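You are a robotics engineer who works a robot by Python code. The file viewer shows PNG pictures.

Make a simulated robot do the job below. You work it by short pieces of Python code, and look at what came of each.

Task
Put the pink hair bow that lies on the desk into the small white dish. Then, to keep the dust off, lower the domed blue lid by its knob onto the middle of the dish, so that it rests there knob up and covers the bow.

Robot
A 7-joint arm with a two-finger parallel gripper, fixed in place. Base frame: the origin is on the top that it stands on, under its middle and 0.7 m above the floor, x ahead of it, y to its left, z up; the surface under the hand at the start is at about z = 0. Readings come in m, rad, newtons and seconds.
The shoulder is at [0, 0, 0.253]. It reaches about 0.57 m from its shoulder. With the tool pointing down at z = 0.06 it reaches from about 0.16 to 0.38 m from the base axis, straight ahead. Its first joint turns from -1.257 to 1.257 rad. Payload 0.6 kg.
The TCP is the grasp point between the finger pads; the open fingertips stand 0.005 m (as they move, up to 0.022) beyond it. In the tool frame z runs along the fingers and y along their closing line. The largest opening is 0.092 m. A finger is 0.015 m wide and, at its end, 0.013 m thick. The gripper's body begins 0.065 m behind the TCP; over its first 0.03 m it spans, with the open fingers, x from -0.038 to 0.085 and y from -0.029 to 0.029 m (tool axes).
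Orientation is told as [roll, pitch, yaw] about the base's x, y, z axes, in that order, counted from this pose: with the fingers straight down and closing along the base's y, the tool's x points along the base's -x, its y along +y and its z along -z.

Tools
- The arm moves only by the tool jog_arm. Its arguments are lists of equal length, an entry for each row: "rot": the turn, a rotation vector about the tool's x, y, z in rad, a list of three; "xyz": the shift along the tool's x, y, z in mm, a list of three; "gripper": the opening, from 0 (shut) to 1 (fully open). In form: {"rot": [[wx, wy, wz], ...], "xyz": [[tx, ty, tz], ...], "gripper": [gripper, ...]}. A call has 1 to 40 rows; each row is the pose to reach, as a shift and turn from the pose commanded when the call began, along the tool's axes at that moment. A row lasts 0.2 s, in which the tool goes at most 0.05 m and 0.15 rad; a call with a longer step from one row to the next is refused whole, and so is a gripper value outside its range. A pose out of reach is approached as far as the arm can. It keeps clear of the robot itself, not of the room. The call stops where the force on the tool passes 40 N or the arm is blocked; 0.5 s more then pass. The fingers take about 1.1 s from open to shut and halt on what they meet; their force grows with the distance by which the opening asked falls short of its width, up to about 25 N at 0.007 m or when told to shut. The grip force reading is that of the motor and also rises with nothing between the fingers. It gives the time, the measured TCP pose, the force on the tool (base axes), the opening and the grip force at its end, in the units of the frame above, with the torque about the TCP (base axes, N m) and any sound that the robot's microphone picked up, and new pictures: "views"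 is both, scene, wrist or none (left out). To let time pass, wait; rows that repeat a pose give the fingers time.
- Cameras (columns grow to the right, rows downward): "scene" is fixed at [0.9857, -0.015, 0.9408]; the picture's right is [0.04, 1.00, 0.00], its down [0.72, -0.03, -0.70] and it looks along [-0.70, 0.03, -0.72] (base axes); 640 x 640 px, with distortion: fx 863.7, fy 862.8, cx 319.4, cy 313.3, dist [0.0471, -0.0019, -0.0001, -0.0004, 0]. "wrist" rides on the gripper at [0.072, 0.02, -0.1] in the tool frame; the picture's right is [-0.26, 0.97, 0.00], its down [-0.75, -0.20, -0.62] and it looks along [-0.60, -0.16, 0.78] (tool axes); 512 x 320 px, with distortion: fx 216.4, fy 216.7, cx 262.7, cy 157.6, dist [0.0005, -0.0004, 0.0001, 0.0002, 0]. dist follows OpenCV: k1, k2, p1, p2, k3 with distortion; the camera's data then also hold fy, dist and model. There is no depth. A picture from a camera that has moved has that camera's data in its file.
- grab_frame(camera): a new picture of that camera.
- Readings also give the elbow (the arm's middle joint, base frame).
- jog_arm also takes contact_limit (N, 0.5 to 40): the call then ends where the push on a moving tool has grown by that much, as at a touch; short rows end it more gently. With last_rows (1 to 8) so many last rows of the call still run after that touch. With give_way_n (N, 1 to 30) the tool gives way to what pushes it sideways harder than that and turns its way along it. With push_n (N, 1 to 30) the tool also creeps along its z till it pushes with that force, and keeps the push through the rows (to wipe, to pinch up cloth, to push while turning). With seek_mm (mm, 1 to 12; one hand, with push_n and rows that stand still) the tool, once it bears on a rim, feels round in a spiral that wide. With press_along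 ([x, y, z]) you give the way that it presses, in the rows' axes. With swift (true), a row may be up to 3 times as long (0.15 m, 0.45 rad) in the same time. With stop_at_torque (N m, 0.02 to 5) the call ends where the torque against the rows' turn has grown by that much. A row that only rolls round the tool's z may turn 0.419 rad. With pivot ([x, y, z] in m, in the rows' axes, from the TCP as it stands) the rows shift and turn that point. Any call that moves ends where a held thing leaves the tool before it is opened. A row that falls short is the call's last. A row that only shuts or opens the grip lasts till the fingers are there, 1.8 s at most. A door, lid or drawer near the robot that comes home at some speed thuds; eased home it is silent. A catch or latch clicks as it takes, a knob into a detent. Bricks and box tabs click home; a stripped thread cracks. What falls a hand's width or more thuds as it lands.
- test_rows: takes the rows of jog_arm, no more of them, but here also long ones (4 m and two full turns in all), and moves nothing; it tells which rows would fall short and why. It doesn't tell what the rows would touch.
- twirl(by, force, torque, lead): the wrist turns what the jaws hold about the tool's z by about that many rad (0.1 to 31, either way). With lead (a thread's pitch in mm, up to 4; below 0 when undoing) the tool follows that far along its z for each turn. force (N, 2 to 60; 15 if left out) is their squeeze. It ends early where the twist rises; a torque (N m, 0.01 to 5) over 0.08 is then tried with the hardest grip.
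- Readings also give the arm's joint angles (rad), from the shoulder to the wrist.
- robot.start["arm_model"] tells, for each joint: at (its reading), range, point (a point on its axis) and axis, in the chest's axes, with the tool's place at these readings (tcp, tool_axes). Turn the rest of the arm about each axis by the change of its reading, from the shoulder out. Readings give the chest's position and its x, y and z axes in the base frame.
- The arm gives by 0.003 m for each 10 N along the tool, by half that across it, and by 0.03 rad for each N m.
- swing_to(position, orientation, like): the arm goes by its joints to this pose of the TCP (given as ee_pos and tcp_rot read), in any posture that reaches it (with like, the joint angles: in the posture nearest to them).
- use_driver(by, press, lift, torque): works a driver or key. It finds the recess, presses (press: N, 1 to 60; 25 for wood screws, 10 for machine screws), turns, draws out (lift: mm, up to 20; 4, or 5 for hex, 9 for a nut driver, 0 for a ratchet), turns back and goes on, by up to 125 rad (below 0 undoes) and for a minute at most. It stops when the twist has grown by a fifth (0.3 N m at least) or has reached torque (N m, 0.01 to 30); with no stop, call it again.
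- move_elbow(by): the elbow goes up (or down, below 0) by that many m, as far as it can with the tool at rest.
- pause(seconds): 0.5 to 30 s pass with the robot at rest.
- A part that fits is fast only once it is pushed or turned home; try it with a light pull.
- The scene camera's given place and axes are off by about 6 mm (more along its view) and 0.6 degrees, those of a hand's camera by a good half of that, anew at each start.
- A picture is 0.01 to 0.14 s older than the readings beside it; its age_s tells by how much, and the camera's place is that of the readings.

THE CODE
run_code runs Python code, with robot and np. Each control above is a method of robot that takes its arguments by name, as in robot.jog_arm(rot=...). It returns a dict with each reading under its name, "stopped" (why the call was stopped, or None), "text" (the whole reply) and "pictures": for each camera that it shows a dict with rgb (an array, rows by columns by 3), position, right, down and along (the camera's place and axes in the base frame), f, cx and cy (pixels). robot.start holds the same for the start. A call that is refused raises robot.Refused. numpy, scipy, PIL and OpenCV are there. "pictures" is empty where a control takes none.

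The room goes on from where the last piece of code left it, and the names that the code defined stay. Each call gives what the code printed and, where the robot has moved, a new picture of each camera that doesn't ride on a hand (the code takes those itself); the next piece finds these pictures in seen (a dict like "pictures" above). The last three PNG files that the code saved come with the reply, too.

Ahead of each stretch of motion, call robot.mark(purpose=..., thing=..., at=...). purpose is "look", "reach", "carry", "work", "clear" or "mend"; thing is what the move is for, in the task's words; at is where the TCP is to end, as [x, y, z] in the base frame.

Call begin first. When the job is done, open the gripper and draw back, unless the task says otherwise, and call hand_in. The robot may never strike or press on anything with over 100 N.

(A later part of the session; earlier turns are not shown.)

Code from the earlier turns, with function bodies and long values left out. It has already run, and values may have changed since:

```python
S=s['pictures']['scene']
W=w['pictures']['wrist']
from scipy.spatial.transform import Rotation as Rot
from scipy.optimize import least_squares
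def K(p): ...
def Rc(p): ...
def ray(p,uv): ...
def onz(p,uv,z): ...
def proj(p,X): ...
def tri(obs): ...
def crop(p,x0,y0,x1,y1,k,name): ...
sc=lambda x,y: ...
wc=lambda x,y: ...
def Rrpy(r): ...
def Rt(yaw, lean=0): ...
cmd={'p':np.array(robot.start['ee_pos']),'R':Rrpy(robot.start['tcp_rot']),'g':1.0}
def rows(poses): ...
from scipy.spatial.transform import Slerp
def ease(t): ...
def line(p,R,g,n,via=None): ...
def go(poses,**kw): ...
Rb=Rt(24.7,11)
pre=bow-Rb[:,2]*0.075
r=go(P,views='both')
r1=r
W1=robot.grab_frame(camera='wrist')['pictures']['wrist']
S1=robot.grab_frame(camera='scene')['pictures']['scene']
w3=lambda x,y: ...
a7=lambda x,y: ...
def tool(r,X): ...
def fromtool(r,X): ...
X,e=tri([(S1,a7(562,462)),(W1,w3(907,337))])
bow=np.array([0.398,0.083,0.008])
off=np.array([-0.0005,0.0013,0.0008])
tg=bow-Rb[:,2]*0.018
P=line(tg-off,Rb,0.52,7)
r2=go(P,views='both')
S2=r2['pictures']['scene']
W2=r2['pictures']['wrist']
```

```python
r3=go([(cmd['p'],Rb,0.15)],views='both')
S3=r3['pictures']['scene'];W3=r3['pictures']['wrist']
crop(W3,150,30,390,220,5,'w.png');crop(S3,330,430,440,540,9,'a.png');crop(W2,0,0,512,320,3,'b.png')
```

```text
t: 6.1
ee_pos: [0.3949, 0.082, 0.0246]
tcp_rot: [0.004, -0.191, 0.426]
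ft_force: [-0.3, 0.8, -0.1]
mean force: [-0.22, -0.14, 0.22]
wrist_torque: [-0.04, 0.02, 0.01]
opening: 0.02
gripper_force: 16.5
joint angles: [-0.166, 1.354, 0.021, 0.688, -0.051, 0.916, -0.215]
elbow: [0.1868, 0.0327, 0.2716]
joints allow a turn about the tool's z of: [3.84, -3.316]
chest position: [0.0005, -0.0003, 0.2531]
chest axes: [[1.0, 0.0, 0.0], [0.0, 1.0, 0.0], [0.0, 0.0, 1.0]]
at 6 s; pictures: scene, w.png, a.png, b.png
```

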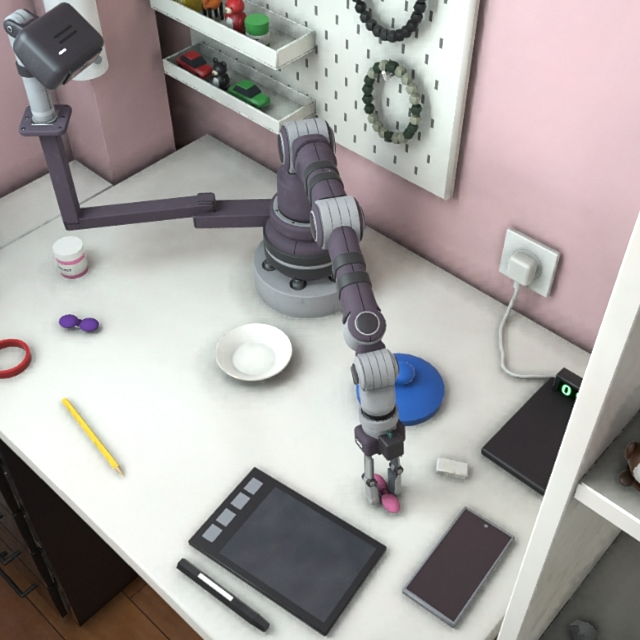

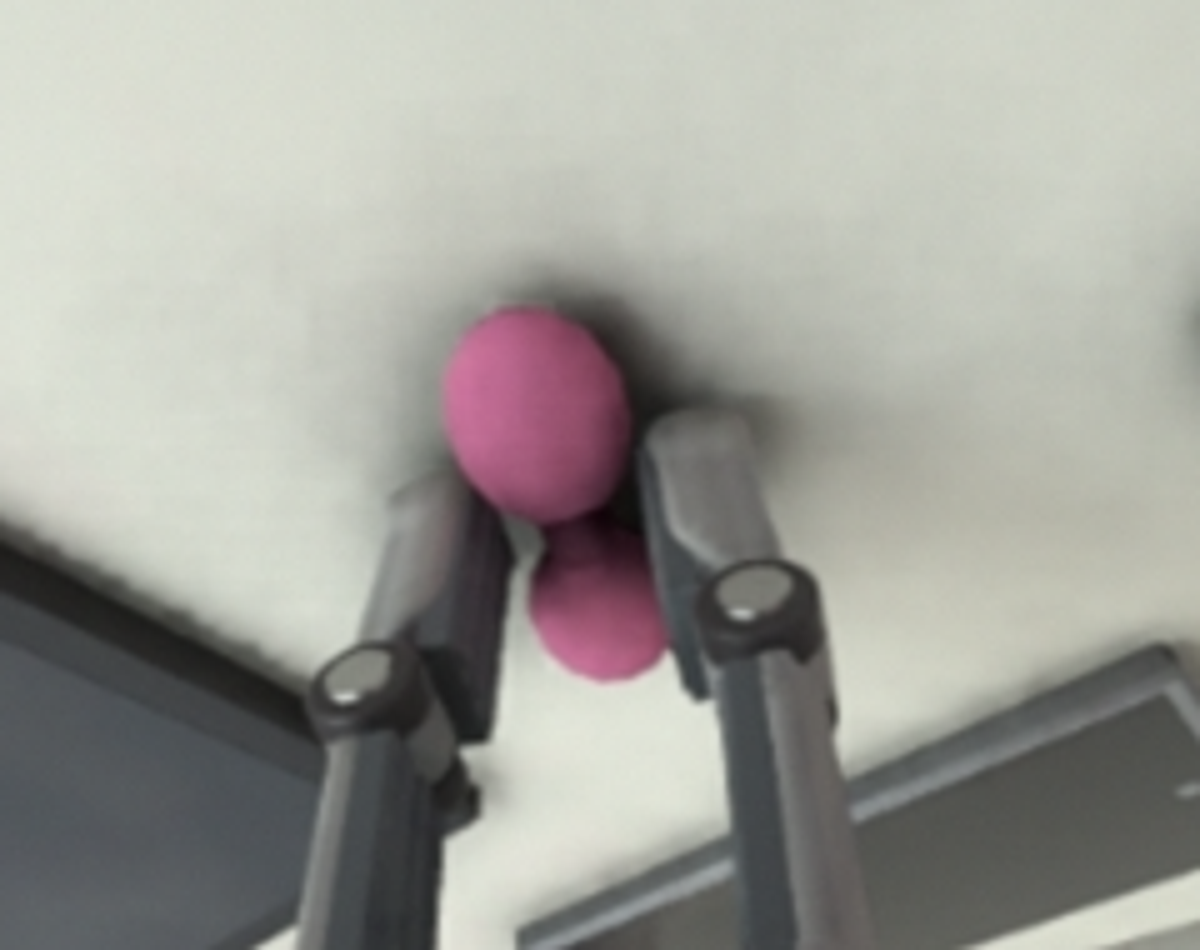

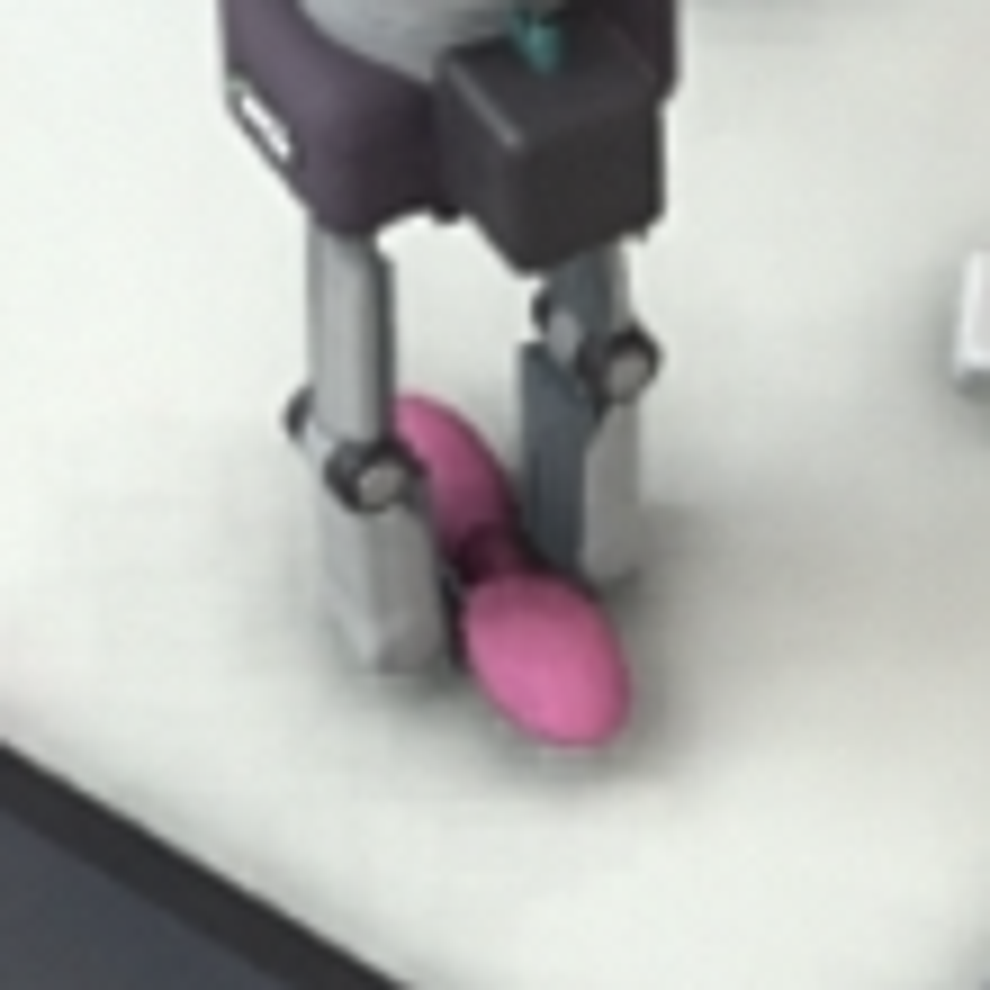

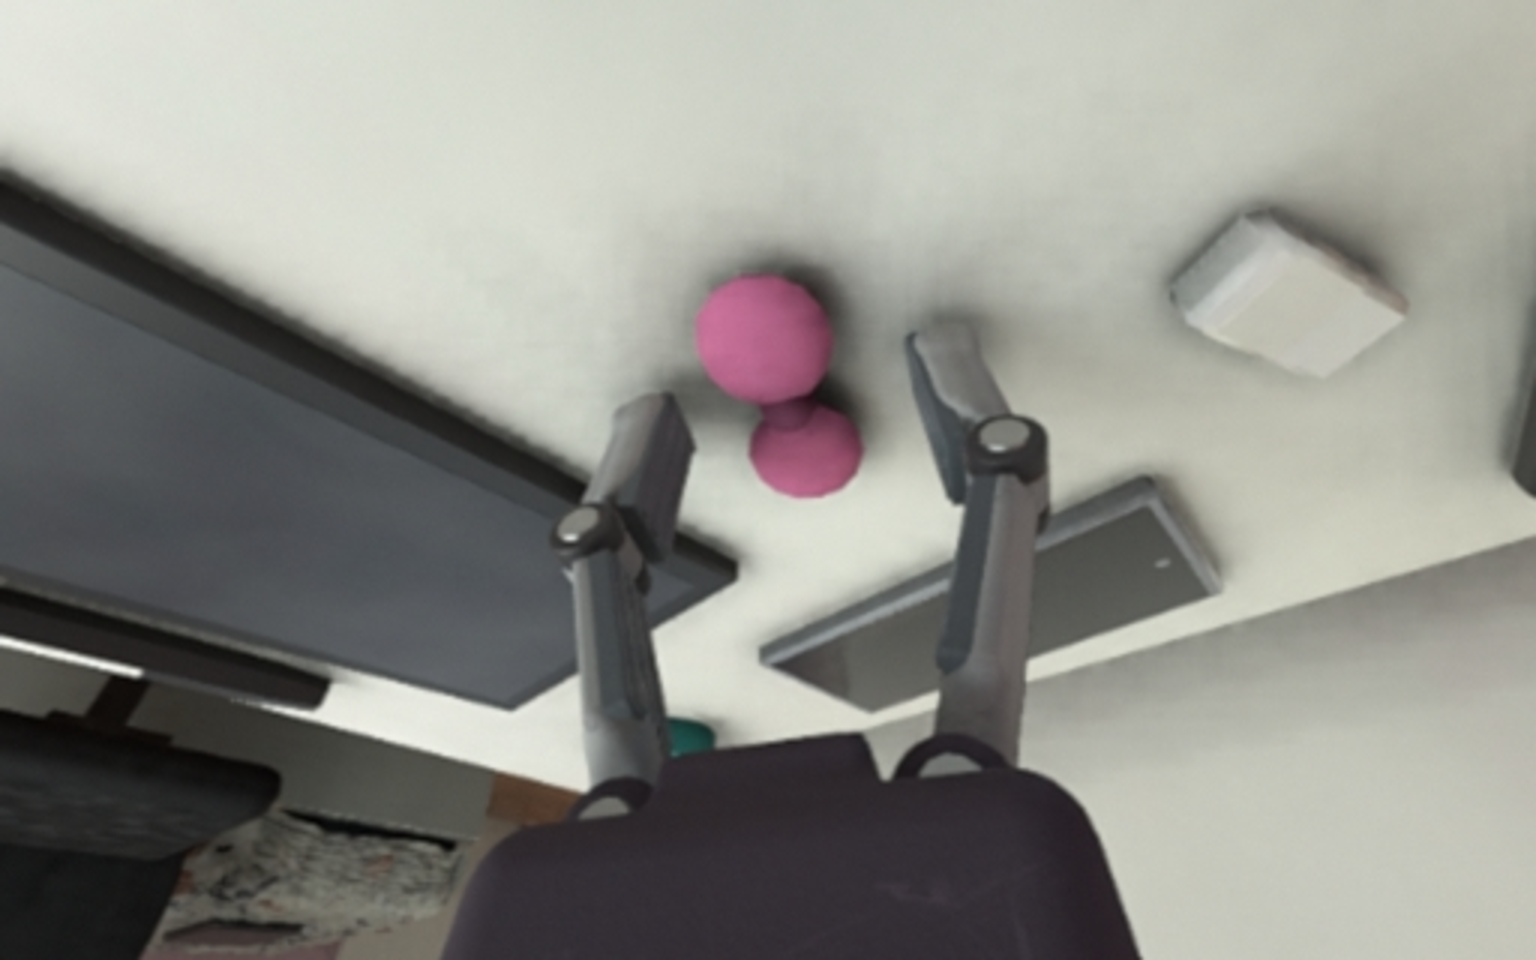

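```python
b10=lambda x,y:(205+(x+.5)/10-.5,310+(y+.5)/10-.5)
rimS=np.array([b10(*q) for q in [(520,128),(660,152),(780,220),(850,310),(874,405),(845,510),(760,605),(620,688),(470,712),(320,688),(200,625),(120,520),(102,430),(125,330),(200,245),(300,180),(400,145)]])
botS=np.array([b10(*q) for q in [(500,325),(620,352),(690,420),(708,480),(660,580),(480,655),(350,615),(275,500),(310,405),(400,345)]])
def circ(X):
    f=least_squares(lambda c:np.hypot(X[:,0]-c[0],X[:,1]-c[1])-c[2],[*X[:,:2].mean(0),.05]);return f.x,np.std(f.fun)
for z in (0.02,0.025,0.03): print('rim',z,circ(onz(S,rimS,z)))
for z in (0.003,0.006): print('bot',z,circ(onz(S,botS,z)))
for yaw in (20,10,0,-10,-24):
  for lean in (7,9,11):
    R=Rt(yaw,lean); p=np.array([0.170,-0.079,0.015])-R[:,2]*0.018
    print(yaw,lean,robot.test_rows(**rows([([0.3,0,0.1],R,.15),(p+[0,0,.06],R,.15),(p,R,.15)]))['text'][:130])
```

```text
rim 0.02 (array([ 0.1606, -0.0755,  0.055 ]), np.float64(0.0005256144370752887))
rim 0.025 (array([ 0.1651, -0.0752,  0.0547]), np.float64(0.000522760318715816))
rim 0.03 (array([ 0.1696, -0.0749,  0.0544]), np.float64(0.0005199062003563914))
bot 0.003 (array([ 0.1598, -0.0761,  0.0312]), np.float64(0.0003054291572091898))
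bot 0.006 (array([ 0.1624, -0.0759,  0.0311]), np.float64(0.0003044520965655266))
20 7 every row is in reach
20 9 every row is in reach
20 11 every row is in reach
10 7 every row is in reach
10 9 every row is in reach
10 11 every row is in reach
0 7 every row is in reach
0 9 every row is in reach
0 11 every row is in reach
-10 7 every row is in reach
-10 9 every row is in reach
-10 11 would fall short: row 3 (row 3: the arm would meet the robot's body; short by 0.01 m and 0.0 rad; no clear posture reaches the las
-24 7 every row is in reach
-24 9 every row is in reach
-24 11 would fall short: row 3 (row 3: the arm would meet the robot's body; short by 0.009 m and 0.0 rad; no clear posture reaches the la
at 6 s; pictures: scene
```

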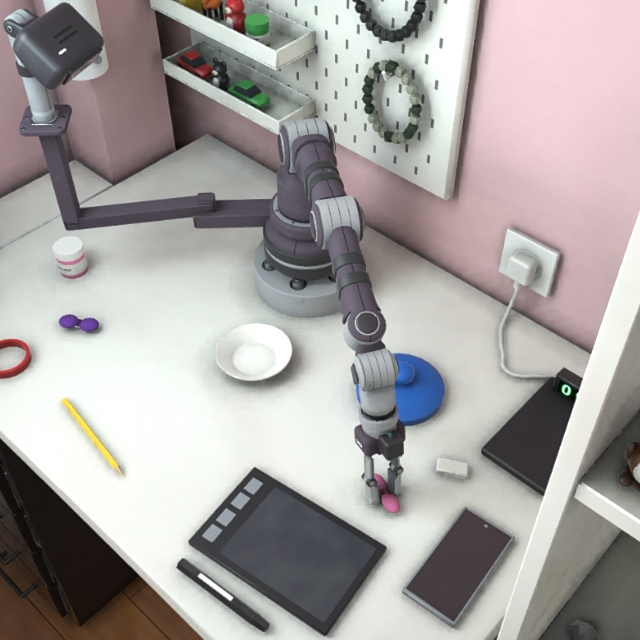

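```python
Rd=Rt(20,7)
dish=np.array([0.166,-0.080,0.0])
pl=dish+[0,0,0.014]-Rd[:,2]*0.018
above=pl+[0,0,0.05]
p0=cmd['p']
P=line(above-off,Rd,0.12,14,via=[p0+[-0.012,-0.005,0.09],above+[0.02,0.01,0.05]])
print(robot.test_rows(**rows(P))['text'],above,max(np.linalg.norm(a[0]-b[0]) for a,b in zip(P,P[1:])))
robot.mark(purpose='carry',thing='pink hair bow',at=pl.tolist())
r4=go(P,views='both')
S4=r4['pictures']['scene'];W4=r4['pictures']['wrist']
crop(W4,0,0,512,320,3,'w.png');crop(S4,195,270,315,400,8,'a.png')
print(W4['position'])
```

```text
every row is in reach [ 0.1639 -0.0808  0.0819] 0.04234418315041232
t: 9.3
ee_pos: [0.1642, -0.0814, 0.0818]
tcp_rot: [-0.002, -0.127, 0.353]
ft_force: [0.4, -0.1, 0.5]
wrist_torque: [0.0, -0.01, -0.02]
opening: 0.0191
gripper_force: 24.2
joint angles: [0.281, 0.291, -0.36, 2.466, -0.216, 0.321, -0.897]
elbow: [0.0686, -0.0277, 0.429]
joints allow a turn about the tool's z of: [3.84, -2.094]
chest position: [0.0005, -0.0003, 0.2531]
chest axes: [[1.0, 0.0, 0.0], [0.0, 1.0, 0.0], [0.0, 0.0, 1.0]]
[ 0.0782 -0.0911  0.1735]
at 9 s; pictures: scene, w.png, a.png
```

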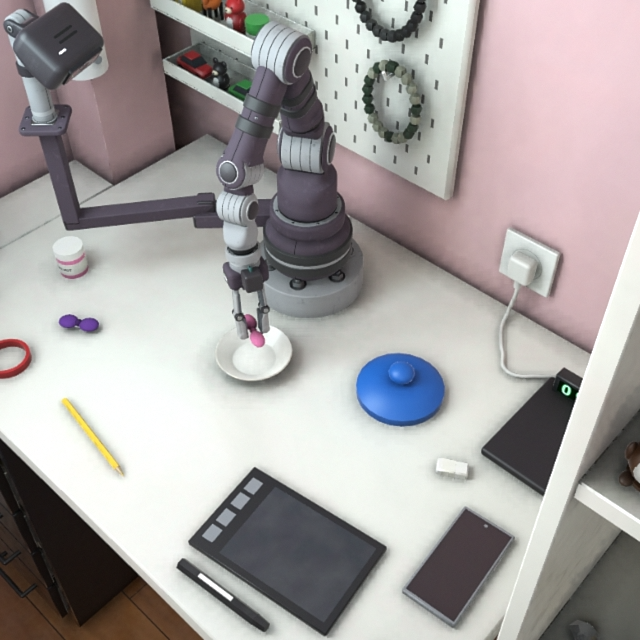

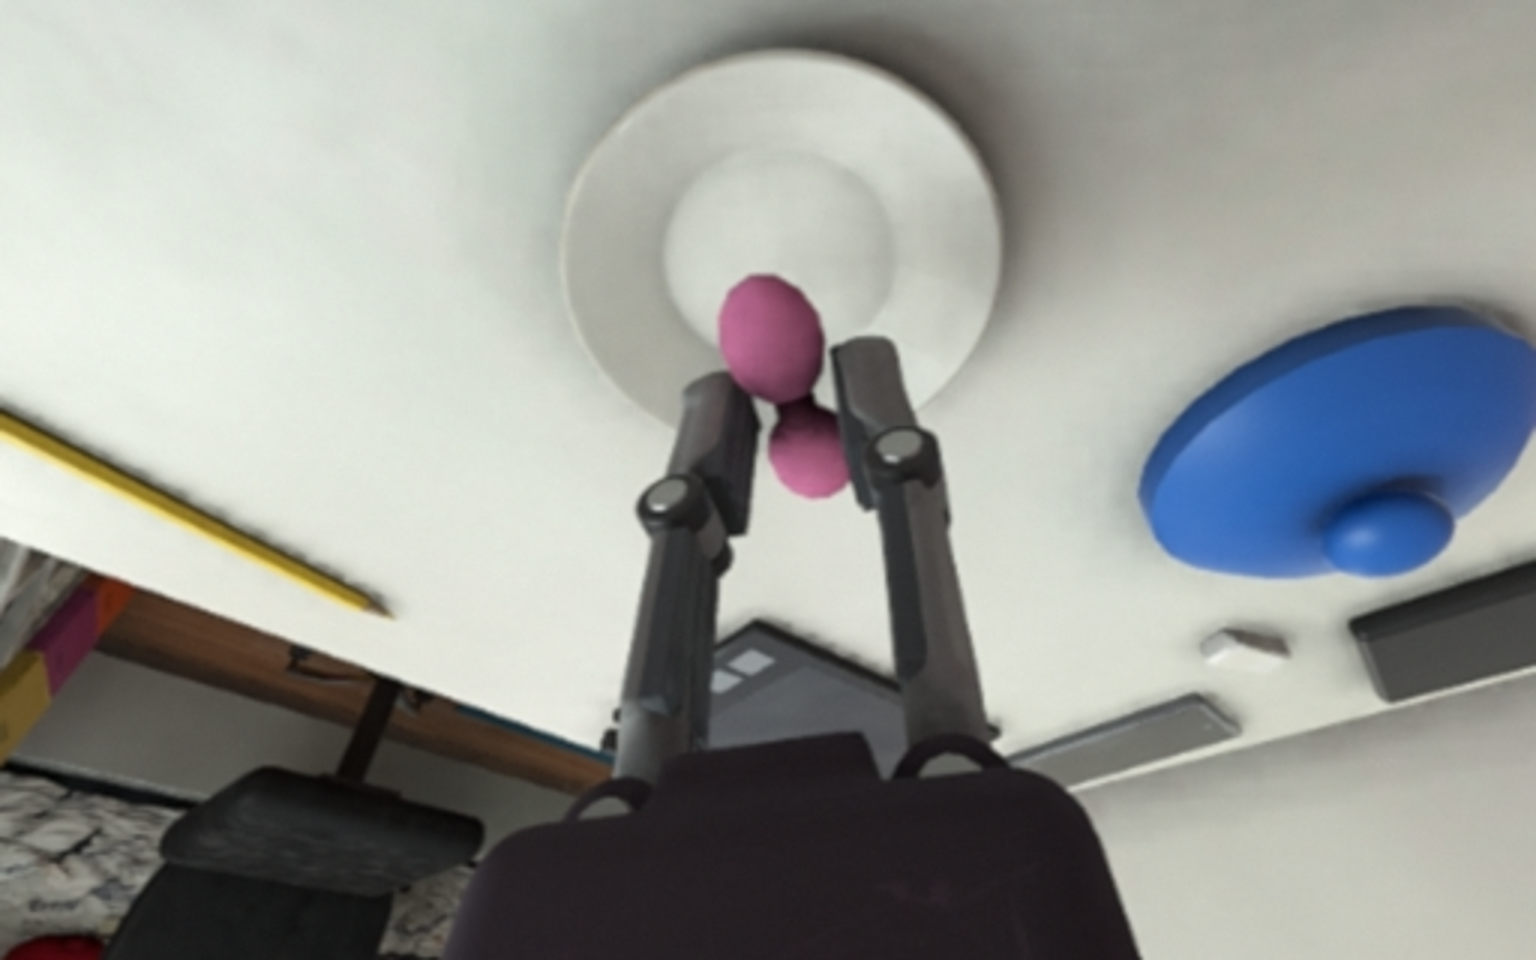

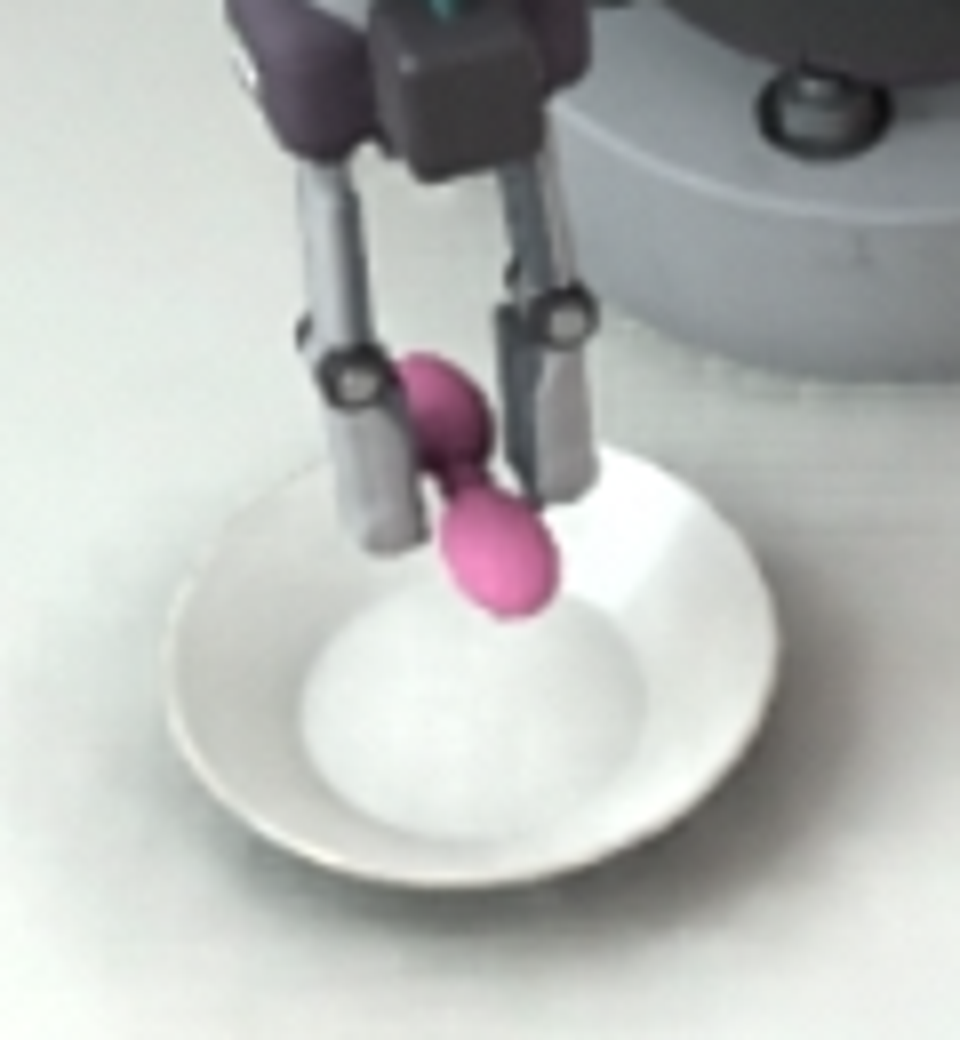

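```python
def cr(x0,y0,k): return lambda x,y:(x0+(x+.5)/k-.5,y0+(y+.5)/k-.5)
w0=cr(110,90,4);a9=cr(330,430,9);a8=cr(195,270,8);s0=cr(225,245,10);c10=cr(345,340,10)
frames={'0':(robot.start,W),'1':(r1,W1),'2':(r2,W2),'3':(r3,W3),'4':(r4,W4)}
cin=np.mean([tool(r_,w_['position']) for r_,w_ in frames.values()],0)
Rin=Rot.from_matrix([Rc(w_)@Rrpy(r_['tcp_rot']) for r_,w_ in frames.values()]).mean().as_matrix()
print(cin)
for k,(r_,w_) in frames.items(): print(k,tool(r_,w_['position']),Rot.from_matrix(Rin.T@Rc(w_)@Rrpy(r_['tcp_rot'])).as_rotvec())
pts={'b1':[('S',sc(253,783)),('0',w0(560,132)),('1',w3(65,146)),('4',w3(752,662))],
'b2':[('S',sc(200,846)),('0',w0(539,181)),('1',w3(46,224))],
'b3':[('S',sc(143,909)),('0',w0(520,229))],'b4':[('S',sc(87,972)),('0',w0(502,270))],
'dot':[('S',(485.3,525.5)),('0',w0(1260,116)),('1',w3(1071,452)),('2',w3(1162,563))],
'tip':[('S',(124,476)),('0',w0(186,162)),('4',w3(396,617))],
'l1':[('S',sc(746,773)),('0',w0(939,50)),('1',w3(750,246)),('2',w3(764,339))],
'l2':[('S',sc(798,853)),('1',w3(783,341)),('2',w3(806,450))],
'knob':[('S',c10(567,326)),('4',w3(1388,533))]}
# finger pins: frame, opening class, camera, side
pins=[('0',0,'S',1,s0(1127,388)),('0',0,'S',-1,s0(125,412)),('0',0,'W',1,w0(1189,260)),('0',0,'W',-1,w0(122,464)),
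('1',1,'S',1,a7(647,330)),('1',1,'S',-1,a7(297,477)),('1',1,'W',1,w3(1005,434)),('1',1,'W',-1,w3(578,523)),
('2',1,'S',1,a9(717,313)),('2',1,'S',-1,a9(285,504)),('3',2,'S',1,a9(627,370)),('3',2,'S',-1,a9(377,485)),
('4',2,'S',1,a8(567,322)),('4',2,'S',-1,a8(357,383)),('4',2,'W',1,w3(898,443)),('4',2,'W',-1,w3(668,493))]
rim4=np.array([w3(*q) for q in [(790,47),(700,66),(620,125),(575,190),(560,260),(575,335),(620,395),(665,428),(880,68),(950,125),(992,195),(1002,255),(985,330),(940,390)]])
bot4=np.array([w3(*q) for q in [(780,148),(700,183),(665,255),(690,330),(860,180),(893,255),(875,315)]])
circles={'rim':[('S',rimS),('4',rim4),('0',np.array([wc(390,37),wc(345,22),wc(435,22)]))],'bot':[('S',botS),('4',bot4)]}
cinit={'rim':[.166,-.08,.022,.055],'bot':[.166,-.08,.004,.031]}
def BA():
    fk=list(frames);pk=list(pts);ck=list(circles)
    def unpack(x):
        i=0;o={}
        for n,l in [('s',6),('w',6),('f',6*len(fk)),('p',3*len(pk)),('c',4*len(ck)),('g',5)]: o[n]=x[i:i+l];i+=l
        return o
    def mk(p,pos,R): q=dict(p);q.update(position=pos,right=R[0],down=R[1],along=R[2]);return q
    def cams(o):
        C={'S':mk(S,S['position']+o['s'][:3],Rot.from_rotvec(o['s'][3:]).as_matrix()@Rc(S))};T={}
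        for k,d in zip(fk,o['f'].reshape(-1,6)):
            r_,w_=frames[k]
            Ra=Rot.from_matrix([Rrpy(r_['tcp_rot']),Rc(w_).T@Rin]).mean().as_matrix()
            pa=(np.array(r_['ee_pos'])+w_['position']-Rc(w_).T@Rin@cin)/2
            R=Rot.from_rotvec(d[3:]).as_matrix()@Ra;p=pa+d[:3];T[k]=(p,R)
            C[k]=mk(w_,p+R@(cin+o['w'][:3]),Rot.from_rotvec(o['w'][3:]).as_matrix()@Rin@R.T)
        return C,T
    def res(x):
        o=unpack(x);C,T=cams(o)
        e=[o['s'][:3]/.006,o['s'][3:]/.008,o['w'][:3]/.003,o['w'][3:]/.005,(o['f'].reshape(-1,6)/[.0008,.0008,.0008,.003,.003,.003]).ravel()]
        for k,X in zip(pk,o['p'].reshape(-1,3)):
            for c,uv in pts[k]: e.append((proj(C[c],X)[0]-uv)/.5)
        cc=dict(zip(ck,o['c'].reshape(-1,4)))
        for k,c4 in cc.items():
            for c,uv in circles[k]:
                X=onz(C[c],uv,c4[2]);e.append((np.hypot(X[:,0]-c4[0],X[:,1]-c4[1])-c4[3])/.001)
        e.append((cc['rim'][:2]-cc['bot'][:2])/.0003)
        g=o['g']
        for k,cl,c,sd,uv in pins:
            X=T[k][0]+T[k][1]@[g[0]*(1 if c=='W' else -1),sd*(frames[k][0]['opening']/2+g[1]),g[2+cl]]
            e.append((proj(C['S' if c=='S' else k],X)[0]-uv)/(.4 if c=='S' else .8))
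        return np.concatenate(e)
    x0=np.r_[np.zeros(12+6*len(fk)),np.concatenate([tri([(S if c=='S' else frames[c][1],uv) for c,uv in pts[k]])[0] for k in pk]),np.concatenate([cinit[k] for k in ck]),.01,.01,-.025,-.012,-.01]
    f=least_squares(res,x0,x_scale=.001,loss='soft_l1');o=unpack(f.x);C,T=cams(o)
    print('rms',np.sqrt(np.mean(f.fun**2)),'max',abs(f.fun).max());print('s',o['s'],'w',o['w'],'g',o['g']);print(o['f'].reshape(-1,6))
    PP=dict(zip(pk,o['p'].reshape(-1,3)));CC=dict(zip(ck,o['c'].reshape(-1,4)));print(PP);print(CC)
    return C,T,PP,CC
C,T,PP,CC=BA();print({k:v[0] for k,v in T.items()},cmd['p'])
```

```text
[ 0.0725  0.0189 -0.1011]
0 [ 0.0736  0.0216 -0.0991] [-0.0009 -0.0009 -0.0024]
1 [ 0.0726  0.0179 -0.1003] [-0.0011 -0.      0.0024]
2 [ 0.0725  0.0173 -0.1022] [0.001  0.001  0.0013]
3 [ 0.0723  0.0174 -0.1022] [ 0.0008 -0.0006  0.0014]
4 [ 0.0718  0.0204 -0.1016] [ 0.0002  0.0005 -0.0027]
rms 0.4611314595494473 max 1.8422256790465497
s [-0.0006 -0.0016 -0.0023  0.0001  0.0041  0.0006] w [-0.0044 -0.0009 -0.0004 -0.0039  0.0028  0.0011] g [ 0.0083  0.0096 -0.0393 -0.0249 -0.0215]
[[-0.0002  0.0001  0.0002 -0.0003 -0.0005  0.0005]
 [-0.0002 -0.0013  0.0004 -0.0007  0.0004 -0.0006]
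 [ 0.      0.0004  0.0002  0.0001 -0.0001 -0.0003]
 [ 0.0001  0.0002 -0.      0.0001  0.0001  0.0004]
 [ 0.0003  0.     -0.001  -0.0004  0.0012 -0.0004]]
{'b1': array([ 0.3813, -0.0794,  0.0116]), 'b2': array([ 0.4025, -0.0957,  0.011 ]), 'b3': array([ 0.4242, -0.1122,  0.0116]), 'b4': array([ 0.4448, -0.1281,  0.0114]), 'dot': array([0.4486, 0.201 , 0.0127]), 'tip': array([ 0.3559, -0.244 ,  0.0057]), 'l1': array([0.384 , 0.0749, 0.0125]), 'l2': array([0.4132, 0.0884, 0.0124]), 'knob': array([0.2297, 0.1211, 0.0437])}
{'rim': array([ 0.1689, -0.0816,  0.0273,  0.0543]), 'bot': array([ 0.1689, -0.0818,  0.0116,  0.0308])}
{'0': array([ 0.2813, -0.028 ,  0.2314]), '1': array([0.3811, 0.0824, 0.0828]), '2': array([0.3951, 0.0818, 0.0253]), '3': array([0.3953, 0.0816, 0.0251]), '4': array([ 0.1646, -0.0806,  0.0811])} [ 0.1644 -0.0821  0.0811]
at 9 s; pictures: none, as the robot has not moved
```

```python
dish=np.array([0.1683,-0.0816,0.0])
off=np.array([0,0.0013,0.0003])
xy=(dish-Rd[:,2]*0.018-off)[:2]
zs=list(np.linspace(0.0765,0.0435,8))+[0.0405]+list(np.arange(0.0385,0.027,-0.0015))
p0=cmd['p'].copy()
P=[(np.r_[p0[:2]+(xy-p0[:2])*min(1,(i+1)/6),z],Rd,0.12) for i,z in enumerate(zs)]
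print(robot.test_rows(**rows(P))['text'])
robot.mark(purpose='carry',thing='pink hair bow',at=[0.1662,-0.0823,0.033])
r5=go(P,views='both',contact_limit=2.0)
S5=r5['pictures']['scene'];W5=r5['pictures']['wrist']
crop(W5,0,0,512,320,3,'w.png');crop(S5,195,270,315,400,8,'a.png')
print(W5['position'])
```

```text
every row is in reach
t: 12.7
ee_pos: [0.1659, -0.0827, 0.0357]
tcp_rot: [-0.002, -0.127, 0.353]
ft_force: [-0.4, -0.5, 1.4]
wrist_torque: [0.03, -0.02, 0.01]
opening: 0.0191
gripper_force: 24.4
joint angles: [0.325, 0.585, -0.326, 2.436, -0.281, 0.065, -0.915]
elbow: [0.1136, -0.0441, 0.3999]
joints allow a turn about the tool's z of: [3.84, -2.094]
chest position: [0.0005, -0.0003, 0.2531]
chest axes: [[1.0, 0.0, 0.0], [0.0, 1.0, 0.0], [0.0, 0.0, 1.0]]
stopped in row 15: the force on the tool changed by as much as was asked; the commanded pose now lies on the row's line, as far along as the tool got
[ 0.0789 -0.0931  0.1248]
at 13 s; pictures: scene, w.png, a.png
```

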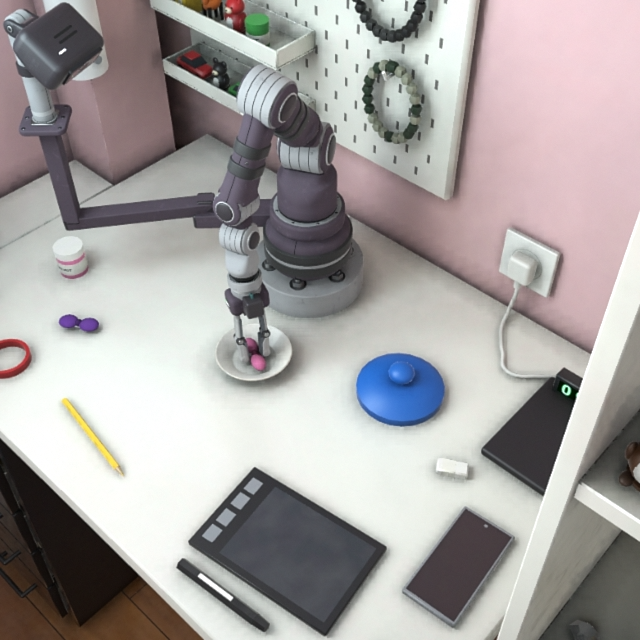

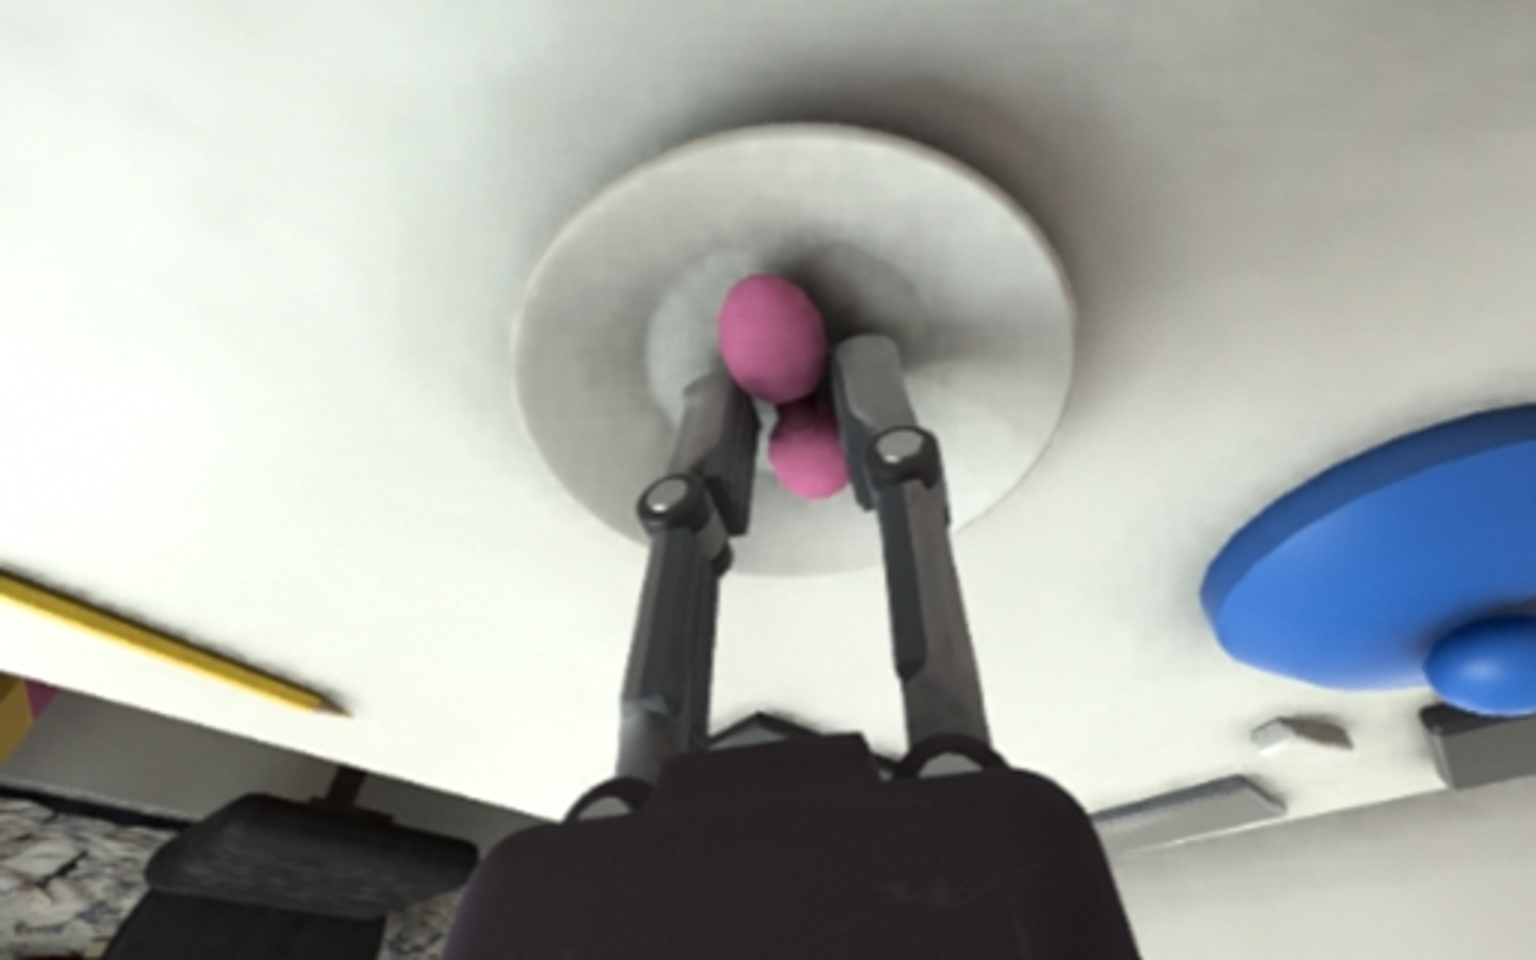

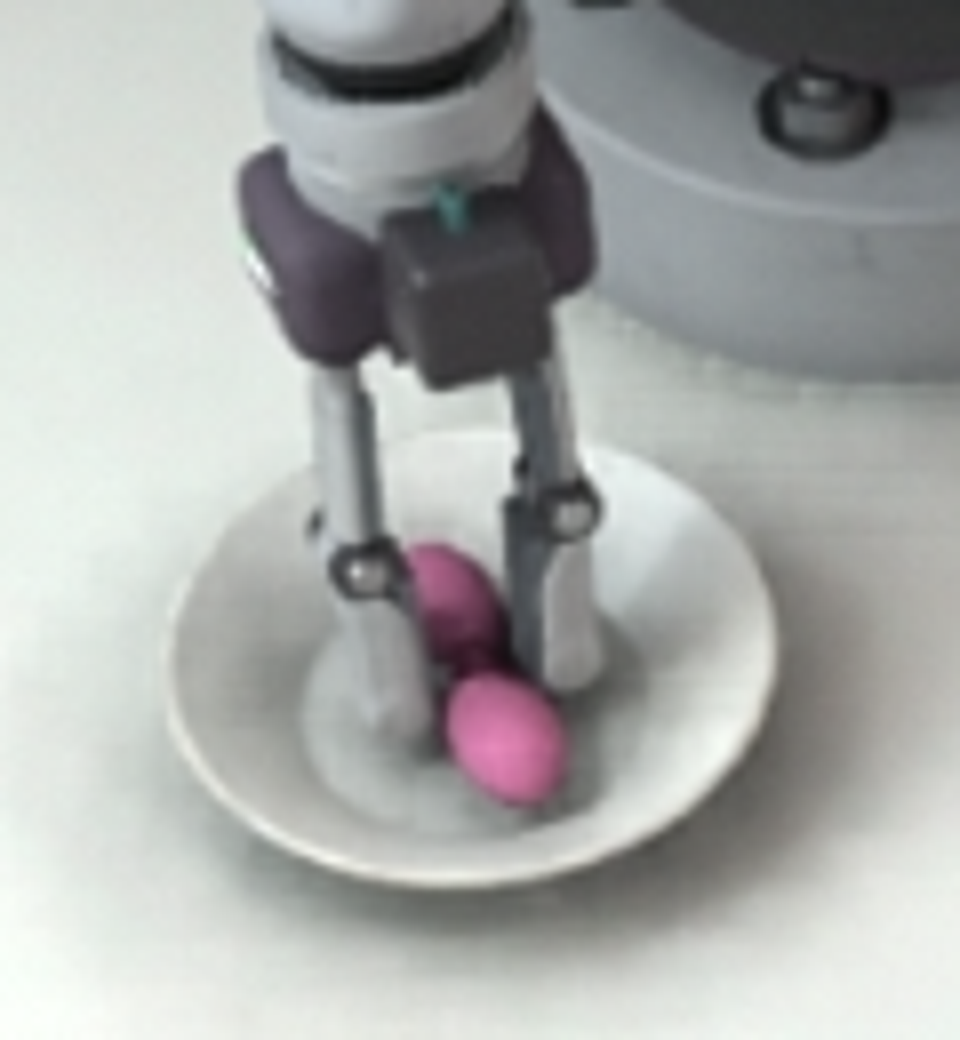

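```python
cmd.update(p=np.r_[xy,0.0347],R=Rd)
robot.mark(purpose='clear',thing='pink hair bow',at=[0.166,-0.082,0.035])
r6=go([(cmd['p'],Rd,0.39)],views='wrist')
assert r6['opening']>0.031
Rl=Rt(20,0)
knob=np.array([0.2297,0.1211,0.043])
p0=cmd['p'].copy(); pre=knob+[0,0,0.062]
P=line(pre-off,Rl,0.62,13,via=[p0+[0,0,0.11],pre+[-0.01,-0.03,0.035]])
P=[(p,R,0.39+(0.62-0.39)*np.clip((i-2)/7,0,1)) for i,(p,R,g) in enumerate(P)]
print(robot.test_rows(**rows(P))['text']);print(np.array([p for p,_,_ in P]))
robot.mark(purpose='reach',thing='knob of the blue lid',at=[0.2297,0.1211,0.056])
r7=go(P,views='both')
S7=r7['pictures']['scene'];W7=r7['pictures']['wrist']
crop(W7,0,0,512,320,3,'w.png');crop(S7,345,290,455,435,8,'a.png');crop(S7,205,310,305,395,10,'b.png')
print(W7['position'])
```

```text
t: 13.7
ee_pos: [0.166, -0.0827, 0.0357]
tcp_rot: [0.0, -0.118, 0.351]
ft_force: [-0.5, 0.2, -0.6]
mean force: [0.35, -0.01, 0.23]
wrist_torque: [0.03, 0.02, -0.03]
opening: 0.0362
gripper_force: 0.0
joint angles: [0.319, 0.586, -0.325, 2.428, -0.276, 0.077, -0.906]
elbow: [0.1121, -0.0459, 0.3981]
joints allow a turn about the tool's z of: [3.84, -2.094]
chest position: [0.0005, -0.0003, 0.2531]
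chest axes: [[1.0, 0.0, 0.0], [0.0, 1.0, 0.0], [0.0, 0.0, 1.0]]
every row is in reach
[[ 0.1663 -0.0835  0.0402]
 [ 0.1669 -0.0816  0.0544]
 [ 0.1689 -0.0749  0.0732]
 [ 0.1733 -0.0606  0.0926]
 [ 0.1802 -0.0381  0.1091]
 [ 0.1892 -0.0088  0.1206]
 [ 0.1993  0.0237  0.1263]
 [ 0.2091  0.0552  0.1266]
 [ 0.2174  0.0817  0.123 ]
 [ 0.2235  0.1009  0.1171]
 [ 0.2273  0.1126  0.1111]
 [ 0.2292  0.1182  0.1065]
 [ 0.2297  0.1198  0.1047]]
t: 16.9
ee_pos: [0.2295, 0.1198, 0.1036]
tcp_rot: [-0.002, -0.003, 0.346]
ft_force: [-0.1, 0.0, -0.5]
wrist_torque: [0.02, 0.0, 0.01]
opening: 0.0571
gripper_force: 0.1
joint angles: [-0.382, 0.503, 0.145, 1.873, 0.099, 0.766, 0.096]
elbow: [0.1011, 0.0469, 0.4083]
joints allow a turn about the tool's z of: [3.142, -3.316]
chest position: [0.0005, -0.0003, 0.2531]
chest axes: [[1.0, 0.0, 0.0], [0.0, 1.0, 0.0], [0.0, 0.0, 1.0]]
[0.1555 0.1137 0.205 ]
at 17 s; pictures: scene, w.png, a.png, b.png
```

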